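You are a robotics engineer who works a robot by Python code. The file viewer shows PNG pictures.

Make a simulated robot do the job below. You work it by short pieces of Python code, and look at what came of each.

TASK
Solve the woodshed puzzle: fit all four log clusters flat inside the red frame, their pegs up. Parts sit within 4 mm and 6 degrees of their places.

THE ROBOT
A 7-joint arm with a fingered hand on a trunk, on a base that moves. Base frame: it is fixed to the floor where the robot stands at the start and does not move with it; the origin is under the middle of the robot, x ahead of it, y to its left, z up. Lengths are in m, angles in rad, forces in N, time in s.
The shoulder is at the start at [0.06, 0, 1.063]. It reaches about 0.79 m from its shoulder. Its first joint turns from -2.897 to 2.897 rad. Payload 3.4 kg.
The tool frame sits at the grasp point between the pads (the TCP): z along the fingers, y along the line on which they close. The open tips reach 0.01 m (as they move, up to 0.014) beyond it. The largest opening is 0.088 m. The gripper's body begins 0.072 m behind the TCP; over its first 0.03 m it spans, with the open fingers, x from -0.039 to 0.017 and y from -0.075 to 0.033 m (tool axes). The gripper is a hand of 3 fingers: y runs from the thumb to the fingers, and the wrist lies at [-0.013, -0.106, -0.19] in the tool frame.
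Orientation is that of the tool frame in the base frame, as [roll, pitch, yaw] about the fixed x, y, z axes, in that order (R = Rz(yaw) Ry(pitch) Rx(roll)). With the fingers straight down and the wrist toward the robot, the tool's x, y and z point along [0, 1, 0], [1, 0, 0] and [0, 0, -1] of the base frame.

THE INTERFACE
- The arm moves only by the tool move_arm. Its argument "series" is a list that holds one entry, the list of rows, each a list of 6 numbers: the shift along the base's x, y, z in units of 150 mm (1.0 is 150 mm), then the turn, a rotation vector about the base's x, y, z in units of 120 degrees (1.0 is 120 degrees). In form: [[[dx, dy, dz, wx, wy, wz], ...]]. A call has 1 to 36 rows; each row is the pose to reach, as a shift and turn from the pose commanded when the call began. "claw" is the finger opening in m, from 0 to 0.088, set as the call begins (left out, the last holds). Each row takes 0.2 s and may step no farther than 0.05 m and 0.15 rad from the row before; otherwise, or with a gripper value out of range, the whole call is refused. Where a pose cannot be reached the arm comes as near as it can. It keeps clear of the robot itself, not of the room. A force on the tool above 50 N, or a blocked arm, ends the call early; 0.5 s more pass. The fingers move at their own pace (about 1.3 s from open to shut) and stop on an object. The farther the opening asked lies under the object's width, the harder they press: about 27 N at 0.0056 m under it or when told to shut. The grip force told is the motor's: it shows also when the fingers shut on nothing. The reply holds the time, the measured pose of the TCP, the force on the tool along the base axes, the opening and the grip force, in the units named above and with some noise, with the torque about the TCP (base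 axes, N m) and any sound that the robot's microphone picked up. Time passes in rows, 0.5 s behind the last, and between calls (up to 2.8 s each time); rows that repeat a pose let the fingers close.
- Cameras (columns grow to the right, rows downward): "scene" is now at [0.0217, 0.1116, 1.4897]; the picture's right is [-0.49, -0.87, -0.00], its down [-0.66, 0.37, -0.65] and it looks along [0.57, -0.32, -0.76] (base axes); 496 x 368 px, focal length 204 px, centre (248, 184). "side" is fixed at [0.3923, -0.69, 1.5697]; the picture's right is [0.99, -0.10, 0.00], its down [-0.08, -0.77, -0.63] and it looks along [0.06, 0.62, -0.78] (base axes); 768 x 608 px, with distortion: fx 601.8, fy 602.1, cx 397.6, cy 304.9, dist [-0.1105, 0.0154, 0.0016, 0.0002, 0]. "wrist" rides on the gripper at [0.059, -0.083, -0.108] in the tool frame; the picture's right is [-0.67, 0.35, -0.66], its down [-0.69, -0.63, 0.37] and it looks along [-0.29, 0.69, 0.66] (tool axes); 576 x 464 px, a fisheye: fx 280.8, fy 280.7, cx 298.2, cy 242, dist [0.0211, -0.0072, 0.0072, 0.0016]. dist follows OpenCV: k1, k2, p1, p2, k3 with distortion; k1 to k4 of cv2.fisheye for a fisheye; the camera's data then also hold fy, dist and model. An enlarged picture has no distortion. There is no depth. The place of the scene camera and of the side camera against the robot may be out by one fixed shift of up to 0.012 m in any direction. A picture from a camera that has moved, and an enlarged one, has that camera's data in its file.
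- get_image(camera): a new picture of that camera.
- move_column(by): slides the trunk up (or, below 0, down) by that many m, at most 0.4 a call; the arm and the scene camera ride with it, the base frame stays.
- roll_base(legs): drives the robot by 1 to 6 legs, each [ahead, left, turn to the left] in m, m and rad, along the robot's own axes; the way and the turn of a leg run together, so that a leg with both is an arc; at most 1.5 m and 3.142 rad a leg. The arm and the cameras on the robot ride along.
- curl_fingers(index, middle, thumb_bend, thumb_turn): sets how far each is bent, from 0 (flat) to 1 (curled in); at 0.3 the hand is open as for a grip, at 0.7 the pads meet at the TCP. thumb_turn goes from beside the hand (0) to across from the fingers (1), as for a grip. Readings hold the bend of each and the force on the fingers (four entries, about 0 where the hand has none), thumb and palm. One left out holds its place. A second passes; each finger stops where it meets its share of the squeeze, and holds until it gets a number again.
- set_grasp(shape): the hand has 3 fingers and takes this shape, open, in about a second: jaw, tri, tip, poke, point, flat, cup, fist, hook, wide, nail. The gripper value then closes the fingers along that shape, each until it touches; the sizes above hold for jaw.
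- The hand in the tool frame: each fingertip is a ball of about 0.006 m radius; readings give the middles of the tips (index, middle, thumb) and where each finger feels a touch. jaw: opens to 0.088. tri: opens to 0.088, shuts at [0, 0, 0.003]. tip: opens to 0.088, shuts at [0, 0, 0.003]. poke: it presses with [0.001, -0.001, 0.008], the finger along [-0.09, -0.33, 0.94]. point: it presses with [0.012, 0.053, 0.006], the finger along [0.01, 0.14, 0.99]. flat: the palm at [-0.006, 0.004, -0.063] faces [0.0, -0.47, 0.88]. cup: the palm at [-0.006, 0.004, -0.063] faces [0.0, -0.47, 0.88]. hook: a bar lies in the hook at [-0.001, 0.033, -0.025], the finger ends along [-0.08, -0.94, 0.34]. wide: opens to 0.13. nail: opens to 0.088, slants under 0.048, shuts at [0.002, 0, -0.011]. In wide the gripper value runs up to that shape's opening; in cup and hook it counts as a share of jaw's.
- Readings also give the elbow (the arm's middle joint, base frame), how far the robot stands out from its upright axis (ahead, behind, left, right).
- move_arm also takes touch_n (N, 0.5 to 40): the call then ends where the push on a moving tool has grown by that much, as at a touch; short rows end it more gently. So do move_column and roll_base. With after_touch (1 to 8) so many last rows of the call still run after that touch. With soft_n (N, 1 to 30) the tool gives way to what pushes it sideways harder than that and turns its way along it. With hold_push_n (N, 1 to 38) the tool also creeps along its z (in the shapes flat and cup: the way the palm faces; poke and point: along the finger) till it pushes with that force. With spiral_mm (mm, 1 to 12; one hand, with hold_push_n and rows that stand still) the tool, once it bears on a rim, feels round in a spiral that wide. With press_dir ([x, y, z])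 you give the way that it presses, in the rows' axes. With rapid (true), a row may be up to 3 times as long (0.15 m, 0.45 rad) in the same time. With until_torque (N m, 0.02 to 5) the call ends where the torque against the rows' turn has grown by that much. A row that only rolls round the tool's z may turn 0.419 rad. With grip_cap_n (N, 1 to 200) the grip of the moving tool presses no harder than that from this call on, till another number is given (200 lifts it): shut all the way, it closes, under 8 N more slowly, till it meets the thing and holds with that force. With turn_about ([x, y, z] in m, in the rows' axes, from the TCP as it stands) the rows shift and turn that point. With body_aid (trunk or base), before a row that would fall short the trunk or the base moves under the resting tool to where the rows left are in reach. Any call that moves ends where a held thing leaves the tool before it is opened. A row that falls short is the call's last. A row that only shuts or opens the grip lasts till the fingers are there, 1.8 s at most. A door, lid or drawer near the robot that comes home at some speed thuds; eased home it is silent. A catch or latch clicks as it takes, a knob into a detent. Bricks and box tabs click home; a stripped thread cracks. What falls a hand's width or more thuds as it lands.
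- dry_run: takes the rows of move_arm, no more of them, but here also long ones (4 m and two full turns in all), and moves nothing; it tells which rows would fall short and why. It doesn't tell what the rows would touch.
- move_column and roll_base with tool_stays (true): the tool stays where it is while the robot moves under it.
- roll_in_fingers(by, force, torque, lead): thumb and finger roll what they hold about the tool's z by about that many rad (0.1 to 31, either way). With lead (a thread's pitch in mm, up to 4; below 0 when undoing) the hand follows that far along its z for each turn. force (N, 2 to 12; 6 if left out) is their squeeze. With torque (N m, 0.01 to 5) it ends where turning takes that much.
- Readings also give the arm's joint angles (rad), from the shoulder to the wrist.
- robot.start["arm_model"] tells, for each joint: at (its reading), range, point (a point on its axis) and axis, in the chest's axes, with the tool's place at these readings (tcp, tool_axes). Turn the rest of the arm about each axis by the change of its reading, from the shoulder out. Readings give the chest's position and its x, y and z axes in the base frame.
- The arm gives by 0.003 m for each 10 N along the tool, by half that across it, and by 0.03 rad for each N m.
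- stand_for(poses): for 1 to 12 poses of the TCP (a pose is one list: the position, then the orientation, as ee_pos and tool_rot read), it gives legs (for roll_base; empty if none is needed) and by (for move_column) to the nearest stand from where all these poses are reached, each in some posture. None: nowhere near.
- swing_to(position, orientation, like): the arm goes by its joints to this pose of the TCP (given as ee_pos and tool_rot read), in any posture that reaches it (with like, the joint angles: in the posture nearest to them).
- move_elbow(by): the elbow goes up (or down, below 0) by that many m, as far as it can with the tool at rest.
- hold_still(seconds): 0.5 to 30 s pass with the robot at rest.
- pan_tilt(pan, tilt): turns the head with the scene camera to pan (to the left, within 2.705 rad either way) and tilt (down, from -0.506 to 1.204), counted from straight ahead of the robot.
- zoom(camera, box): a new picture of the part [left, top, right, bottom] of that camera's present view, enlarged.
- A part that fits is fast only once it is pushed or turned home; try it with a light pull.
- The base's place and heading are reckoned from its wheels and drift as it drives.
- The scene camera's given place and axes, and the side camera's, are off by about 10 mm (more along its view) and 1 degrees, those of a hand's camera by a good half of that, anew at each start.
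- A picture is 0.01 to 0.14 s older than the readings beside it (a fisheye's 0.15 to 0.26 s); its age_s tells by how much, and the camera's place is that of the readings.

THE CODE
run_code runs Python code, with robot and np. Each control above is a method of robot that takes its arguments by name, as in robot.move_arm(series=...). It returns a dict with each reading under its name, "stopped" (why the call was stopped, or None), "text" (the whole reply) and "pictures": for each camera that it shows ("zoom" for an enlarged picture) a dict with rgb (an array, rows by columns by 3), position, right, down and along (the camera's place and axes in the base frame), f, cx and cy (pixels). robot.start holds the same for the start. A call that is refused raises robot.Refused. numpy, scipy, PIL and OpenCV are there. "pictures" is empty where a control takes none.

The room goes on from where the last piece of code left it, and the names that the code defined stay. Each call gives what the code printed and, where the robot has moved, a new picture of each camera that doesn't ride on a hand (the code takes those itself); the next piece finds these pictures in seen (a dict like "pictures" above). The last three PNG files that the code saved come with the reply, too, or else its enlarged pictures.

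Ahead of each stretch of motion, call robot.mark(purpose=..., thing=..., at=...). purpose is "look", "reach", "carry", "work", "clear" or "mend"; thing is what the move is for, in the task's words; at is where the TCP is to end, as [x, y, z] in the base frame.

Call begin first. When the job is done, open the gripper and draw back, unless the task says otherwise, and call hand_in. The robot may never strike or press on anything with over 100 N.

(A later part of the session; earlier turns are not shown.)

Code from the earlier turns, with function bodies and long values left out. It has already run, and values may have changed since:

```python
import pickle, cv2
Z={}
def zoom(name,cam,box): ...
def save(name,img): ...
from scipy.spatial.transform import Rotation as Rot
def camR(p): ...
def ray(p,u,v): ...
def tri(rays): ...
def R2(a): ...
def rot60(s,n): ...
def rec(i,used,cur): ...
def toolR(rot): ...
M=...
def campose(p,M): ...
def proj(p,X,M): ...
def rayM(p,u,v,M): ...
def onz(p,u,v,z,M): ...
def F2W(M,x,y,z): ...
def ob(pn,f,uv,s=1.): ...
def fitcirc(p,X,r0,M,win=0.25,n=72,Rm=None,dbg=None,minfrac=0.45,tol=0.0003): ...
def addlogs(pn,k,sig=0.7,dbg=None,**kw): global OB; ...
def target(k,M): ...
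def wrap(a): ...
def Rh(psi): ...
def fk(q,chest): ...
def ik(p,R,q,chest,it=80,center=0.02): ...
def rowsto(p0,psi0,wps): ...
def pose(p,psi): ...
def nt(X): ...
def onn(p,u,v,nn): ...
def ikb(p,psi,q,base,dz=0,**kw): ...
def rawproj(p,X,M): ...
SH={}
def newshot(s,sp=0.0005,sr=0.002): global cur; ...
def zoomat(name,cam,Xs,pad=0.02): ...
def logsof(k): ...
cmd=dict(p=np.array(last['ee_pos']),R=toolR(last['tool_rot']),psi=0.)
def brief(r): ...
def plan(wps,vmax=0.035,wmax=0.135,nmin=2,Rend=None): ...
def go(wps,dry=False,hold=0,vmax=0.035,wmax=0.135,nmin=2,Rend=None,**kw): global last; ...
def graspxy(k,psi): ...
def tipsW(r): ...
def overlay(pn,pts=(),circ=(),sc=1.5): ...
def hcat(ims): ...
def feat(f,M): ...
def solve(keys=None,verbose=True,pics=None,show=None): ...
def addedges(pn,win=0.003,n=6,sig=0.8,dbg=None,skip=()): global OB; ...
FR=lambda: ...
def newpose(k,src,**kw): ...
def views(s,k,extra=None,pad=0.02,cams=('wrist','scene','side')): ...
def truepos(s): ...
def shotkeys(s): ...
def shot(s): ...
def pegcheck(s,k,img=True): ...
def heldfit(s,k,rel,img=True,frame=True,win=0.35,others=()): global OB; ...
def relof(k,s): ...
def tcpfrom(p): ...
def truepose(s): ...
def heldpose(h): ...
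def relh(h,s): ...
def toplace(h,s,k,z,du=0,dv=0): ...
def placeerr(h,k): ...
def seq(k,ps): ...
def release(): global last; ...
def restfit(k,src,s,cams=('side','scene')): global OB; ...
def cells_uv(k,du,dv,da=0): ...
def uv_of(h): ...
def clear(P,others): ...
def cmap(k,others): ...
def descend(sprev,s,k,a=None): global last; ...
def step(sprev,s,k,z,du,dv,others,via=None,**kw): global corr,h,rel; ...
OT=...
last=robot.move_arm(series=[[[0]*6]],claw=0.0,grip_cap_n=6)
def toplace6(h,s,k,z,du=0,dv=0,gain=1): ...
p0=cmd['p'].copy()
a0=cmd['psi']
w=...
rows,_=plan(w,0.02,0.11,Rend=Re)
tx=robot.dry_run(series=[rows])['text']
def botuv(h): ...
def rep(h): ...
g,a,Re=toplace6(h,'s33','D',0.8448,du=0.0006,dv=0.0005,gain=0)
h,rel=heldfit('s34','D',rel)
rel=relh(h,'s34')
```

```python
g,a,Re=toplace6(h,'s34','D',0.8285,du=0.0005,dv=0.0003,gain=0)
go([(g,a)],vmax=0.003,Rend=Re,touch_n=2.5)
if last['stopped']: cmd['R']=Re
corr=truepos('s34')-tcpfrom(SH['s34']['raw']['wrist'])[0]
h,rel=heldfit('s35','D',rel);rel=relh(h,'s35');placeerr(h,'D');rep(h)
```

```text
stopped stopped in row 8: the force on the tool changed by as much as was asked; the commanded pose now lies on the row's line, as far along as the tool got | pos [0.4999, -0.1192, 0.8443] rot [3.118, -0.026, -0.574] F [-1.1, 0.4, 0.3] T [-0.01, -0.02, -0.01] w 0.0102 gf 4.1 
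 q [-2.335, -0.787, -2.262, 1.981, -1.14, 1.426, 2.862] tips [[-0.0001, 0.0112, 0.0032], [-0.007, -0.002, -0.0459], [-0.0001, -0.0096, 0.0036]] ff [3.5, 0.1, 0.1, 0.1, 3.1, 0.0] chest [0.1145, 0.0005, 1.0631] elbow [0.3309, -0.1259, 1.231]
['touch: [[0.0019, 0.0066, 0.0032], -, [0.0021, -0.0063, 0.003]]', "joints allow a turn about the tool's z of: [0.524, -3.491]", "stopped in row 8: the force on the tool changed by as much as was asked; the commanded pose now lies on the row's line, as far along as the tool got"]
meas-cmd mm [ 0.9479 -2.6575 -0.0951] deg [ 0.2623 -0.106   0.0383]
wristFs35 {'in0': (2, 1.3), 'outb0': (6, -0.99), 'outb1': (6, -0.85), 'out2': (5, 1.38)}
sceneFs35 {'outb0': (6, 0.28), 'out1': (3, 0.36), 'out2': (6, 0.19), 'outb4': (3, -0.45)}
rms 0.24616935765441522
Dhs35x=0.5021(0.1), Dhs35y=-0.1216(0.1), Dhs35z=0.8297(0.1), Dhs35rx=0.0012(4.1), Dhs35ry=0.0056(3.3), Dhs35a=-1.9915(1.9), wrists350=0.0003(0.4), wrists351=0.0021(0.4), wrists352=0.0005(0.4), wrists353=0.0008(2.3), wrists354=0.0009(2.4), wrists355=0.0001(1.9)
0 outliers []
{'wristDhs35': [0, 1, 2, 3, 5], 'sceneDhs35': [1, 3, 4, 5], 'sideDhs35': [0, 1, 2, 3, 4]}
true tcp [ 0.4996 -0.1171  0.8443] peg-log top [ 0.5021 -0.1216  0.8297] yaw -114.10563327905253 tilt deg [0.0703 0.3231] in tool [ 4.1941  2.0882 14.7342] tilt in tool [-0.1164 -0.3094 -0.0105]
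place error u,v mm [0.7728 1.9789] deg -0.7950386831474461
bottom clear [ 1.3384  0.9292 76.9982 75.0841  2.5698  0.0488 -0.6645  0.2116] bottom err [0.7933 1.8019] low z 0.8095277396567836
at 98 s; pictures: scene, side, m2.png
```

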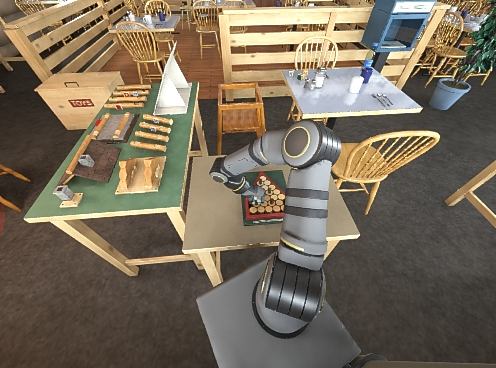

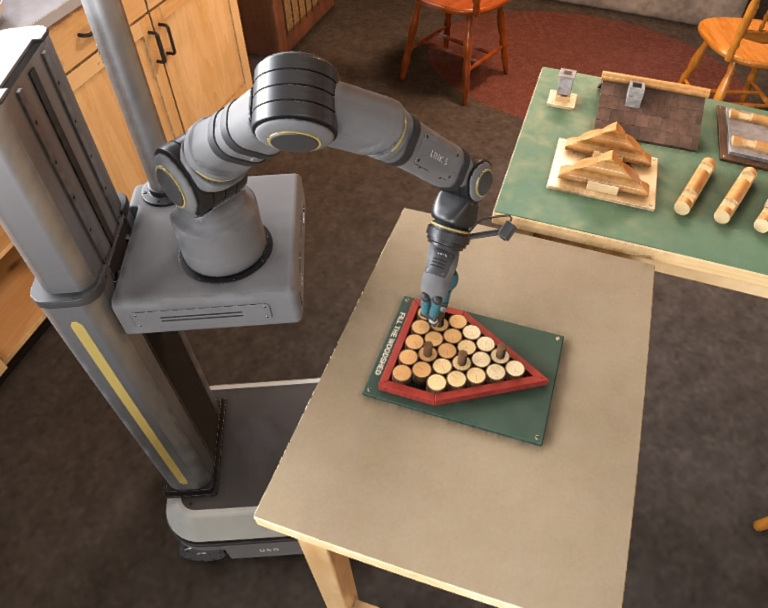

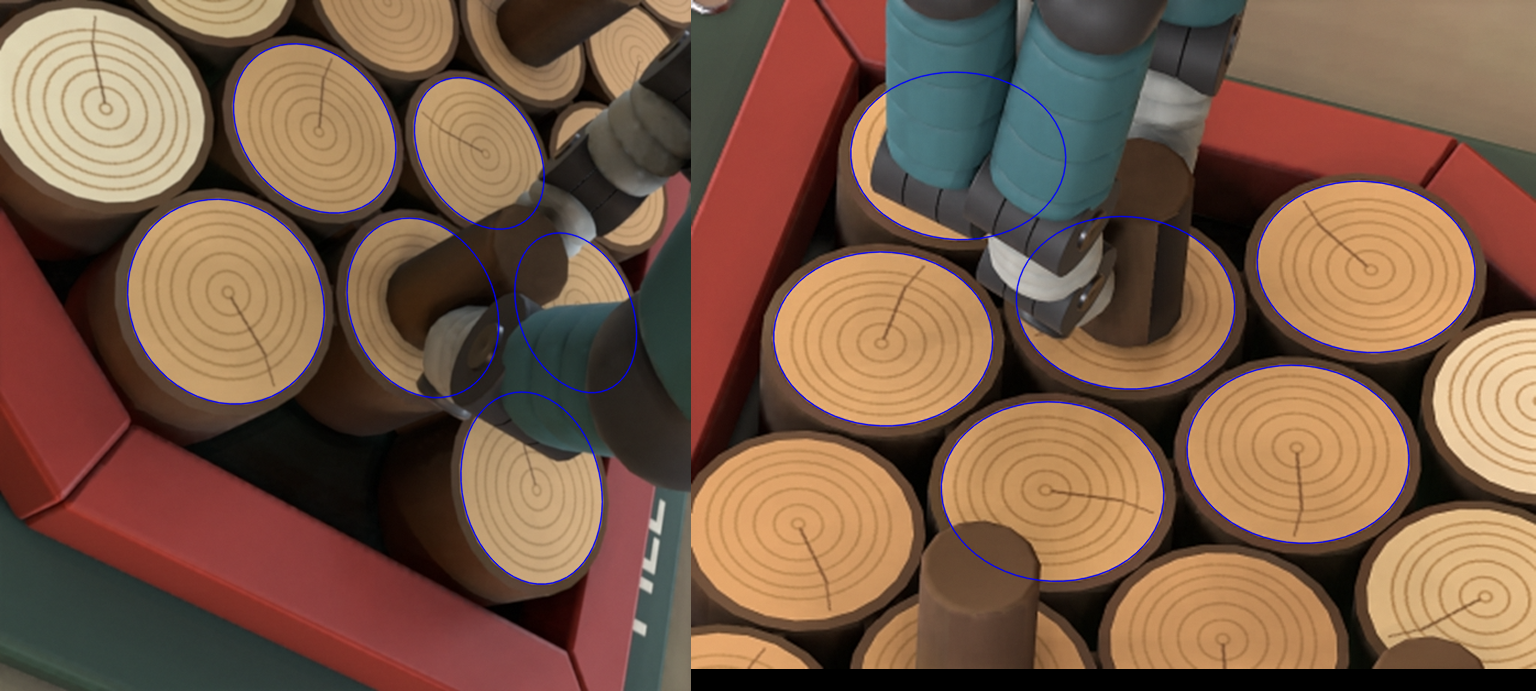

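```python
cmd['p']=truepos('s35');p0=cmd['p'].copy();a0=cmd['psi']
g=p0+[-0.01,0.07,0.14]
w=[(p0+[0,0,0.035],a0),(g,a0+0.15)]
tx=robot.dry_run(series=[plan(w)[0]])['text'];print(tx)
robot.mark(purpose='clear',thing='log cluster (far left)',at=g.tolist())
release()
go(w,claw=0.03)
shot('s36')
zoomat('wristF36','wrist',FR(),0.01);zoomat('sceneF36','scene',FR(),0.01);zoomat('sideF36','side',FR(),0.01);addedges('wristF36',win=0.004);addedges('sceneF36')
solve(shotkeys('s36'),pics=['wristF36','sceneF36'],verbose=False)
for k,src in [('Af','Ap26'),('Bf','Bp26'),('Cf','Cp26'),('Df','Dhs35')]:
    restfit(k,src,'s36',cams=('side','scene','wrist'))
keys=[k+x for k in('Af','Bf','Cf','Df') for x in('x','y','z','rx','ry','a')]
solve(keys+shotkeys('s36'),pics=['wristF36','sceneF36']+[c+k+'s36' for c in('side','scene','wrist') for k in('Af','Bf','Cf','Df')],verbose=False)
for k in('Af','Bf','Cf','Df'):
    print(k,'top z',round(M[k+'z'],4),'tilt',np.degrees([M[k+'rx'],M[k+'ry']]),'worst log mm',np.linalg.norm(uv_of(k)-cells_uv(k[0],0,0),axis=1).max()*1000,end=' ');placeerr(k,k[0])
save('m1.png',Z['sideF36']['rgb']);save('m2.png',hcat([Z['wristF36']['rgb'],cv2.resize(Z['sceneF36']['rgb'],None,fx=1.5,fy=1.5)]))
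```

```text
every row is in reach
fingertips at the last pose, as now bent (base frame): [[0.485, -0.059, 0.981], [0.484, -0.045, 1.03], [0.494, -0.04, 0.981]]
stopped None | pos [0.4999, -0.1189, 0.844] rot [3.118, -0.026, -0.574] F [-0.1, -0.1, 0.0] T [-0.02, 0.0, 0.0] w 0.0304 gf 0.1 
 q [-2.335, -0.787, -2.262, 1.983, -1.14, 1.426, 2.864] tips [[0.0003, 0.0212, 0.003], [-0.0068, -0.0029, -0.0398], [0.0003, -0.0222, 0.0018]] ff [0.0, 0.0, 0.0, 0.0, 0.0, 0.1] chest [0.1145, 0.0005, 1.0631] elbow [0.3309, -0.1259, 1.231]
['mean force: [-0.31, 0.17, -0.19]', "joints allow a turn about the tool's z of: [0.524, -3.491]"]
stopped None | pos [0.4896, -0.0501, 0.9854] rot [-3.138, -0.002, -0.424] F [-0.6, 1.6, 0.0] T [0.02, -0.03, -0.01] w 0.0305 gf 0.0 
 q [-2.162, -0.391, -1.868, 2.005, -0.806, 1.592, 2.581] tips [[0.0003, 0.0212, 0.003], [-0.0068, -0.0029, -0.0398], [0.0003, -0.0222, 0.0018]] ff [0.0, 0.1, 0.0, 0.1, 0.0, 0.0] chest [0.1144, 0.0007, 1.0631] elbow [0.261, -0.0726, 1.298]
["joints allow a turn about the tool's z of: [0.698, -5.585]"]
meas-cmd mm [ 0.0373 -3.0431  1.1373] deg [ 0.1404 -0.1892  0.0531]
wristF36 {'outb0': (6, -0.81), 'outb1': (6, 0.95), 'out2': (6, 1.45), 'out4': (6, -1.36)}
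sceneF36 {'outb0': (6, 0.29), 'out1': (6, 0.28), 'out2': (6, 0.08), 'outb4': (5, -0.29)}
Af {'side': [0, 1, 2, 3, 4, 5], 'scene': [0, 1, 2, 3, 4, 5], 'wrist': [0, 1, 2, 3, 4, 5]} place error u,v mm [-0.0239  1.9598] deg 0.01611801506383717
Bf {'side': [0, 1, 2, 3, 4, 5], 'scene': [0, 1, 2, 3, 4, 5], 'wrist': [0, 1, 2, 3, 4, 5]} place error u,v mm [0.6206 0.965 ] deg -0.6084294791745665
Cf {'side': [0, 1, 2, 3, 4, 5], 'scene': [0, 1, 2, 3, 4, 5], 'wrist': [0, 1, 2, 3, 4, 5]} place error u,v mm [0.1443 1.6543] deg 0.013161501745558761
Df {'side': [0, 1, 2, 3, 4, 5], 'scene': [0, 1, 2, 3, 4, 5], 'wrist': [0, 1, 2, 3, 4, 5]} place error u,v mm [0.7176 2.1811] deg -0.386762794834606
Af top z 0.8293 tilt [ 0.0628 -0.0048] worst log mm 1.92962927307255 place error u,v mm [0.0188 1.9203] deg -0.01789095480422174
Bf top z 0.8293 tilt [ 0.0469 -0.0042] worst log mm 1.3739031599908733 place error u,v mm [0.5955 0.8867] deg -0.6354812882874914
Cf top z 0.8293 tilt [ 0.0352 -0.003 ] worst log mm 1.6007530576241156 place error u,v mm [0.1548 1.5847] deg -0.0162597022475585
Df top z 0.8294 tilt [-0.0145 -0.0233] worst log mm 2.423869315259971 place error u,v mm [0.6883 2.1499] deg -0.4193545257689091
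at 101 s; pictures: scene, side, m1.png, m2.png
```

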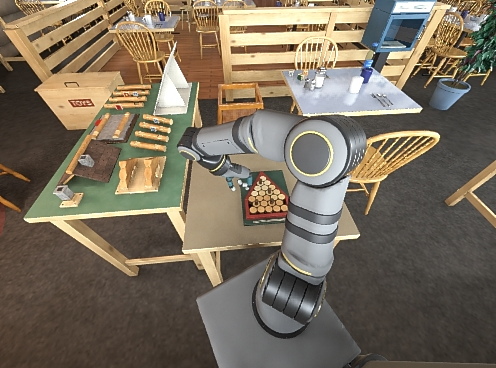

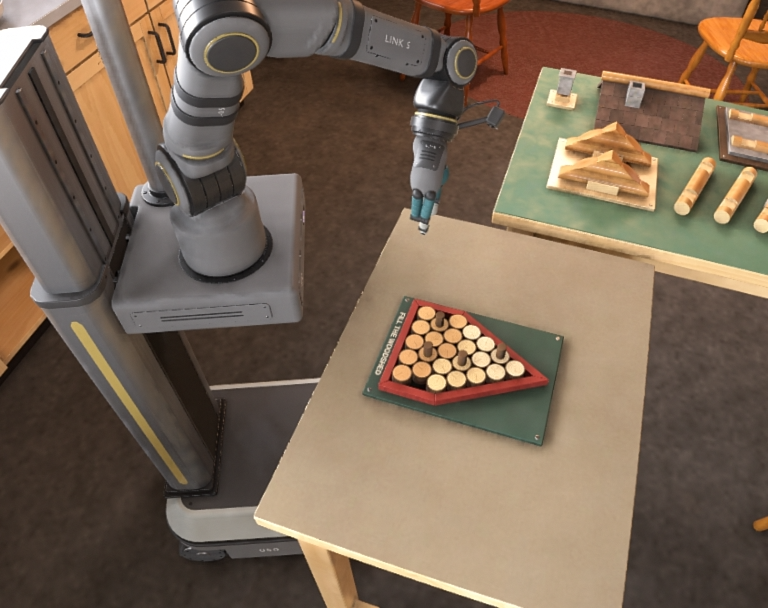

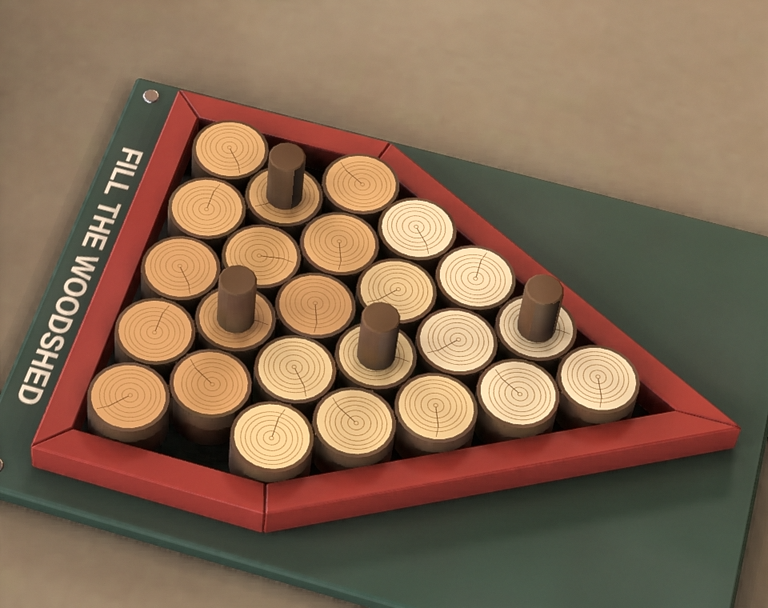

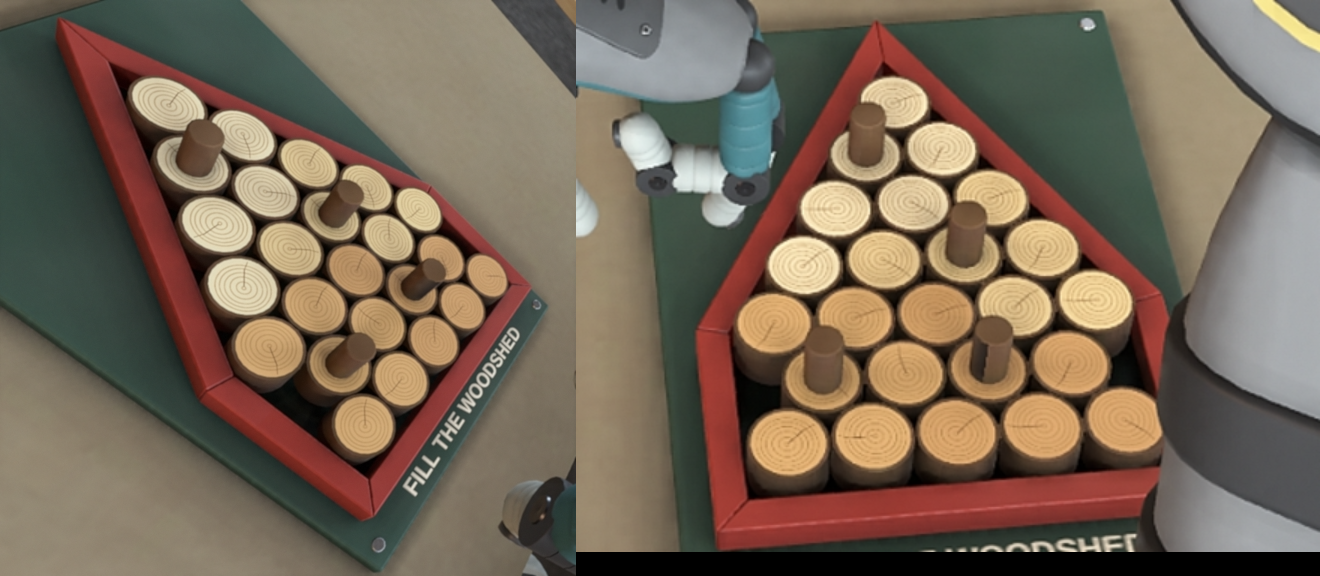

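Request:
hand_in()

```text
Handed in.
```

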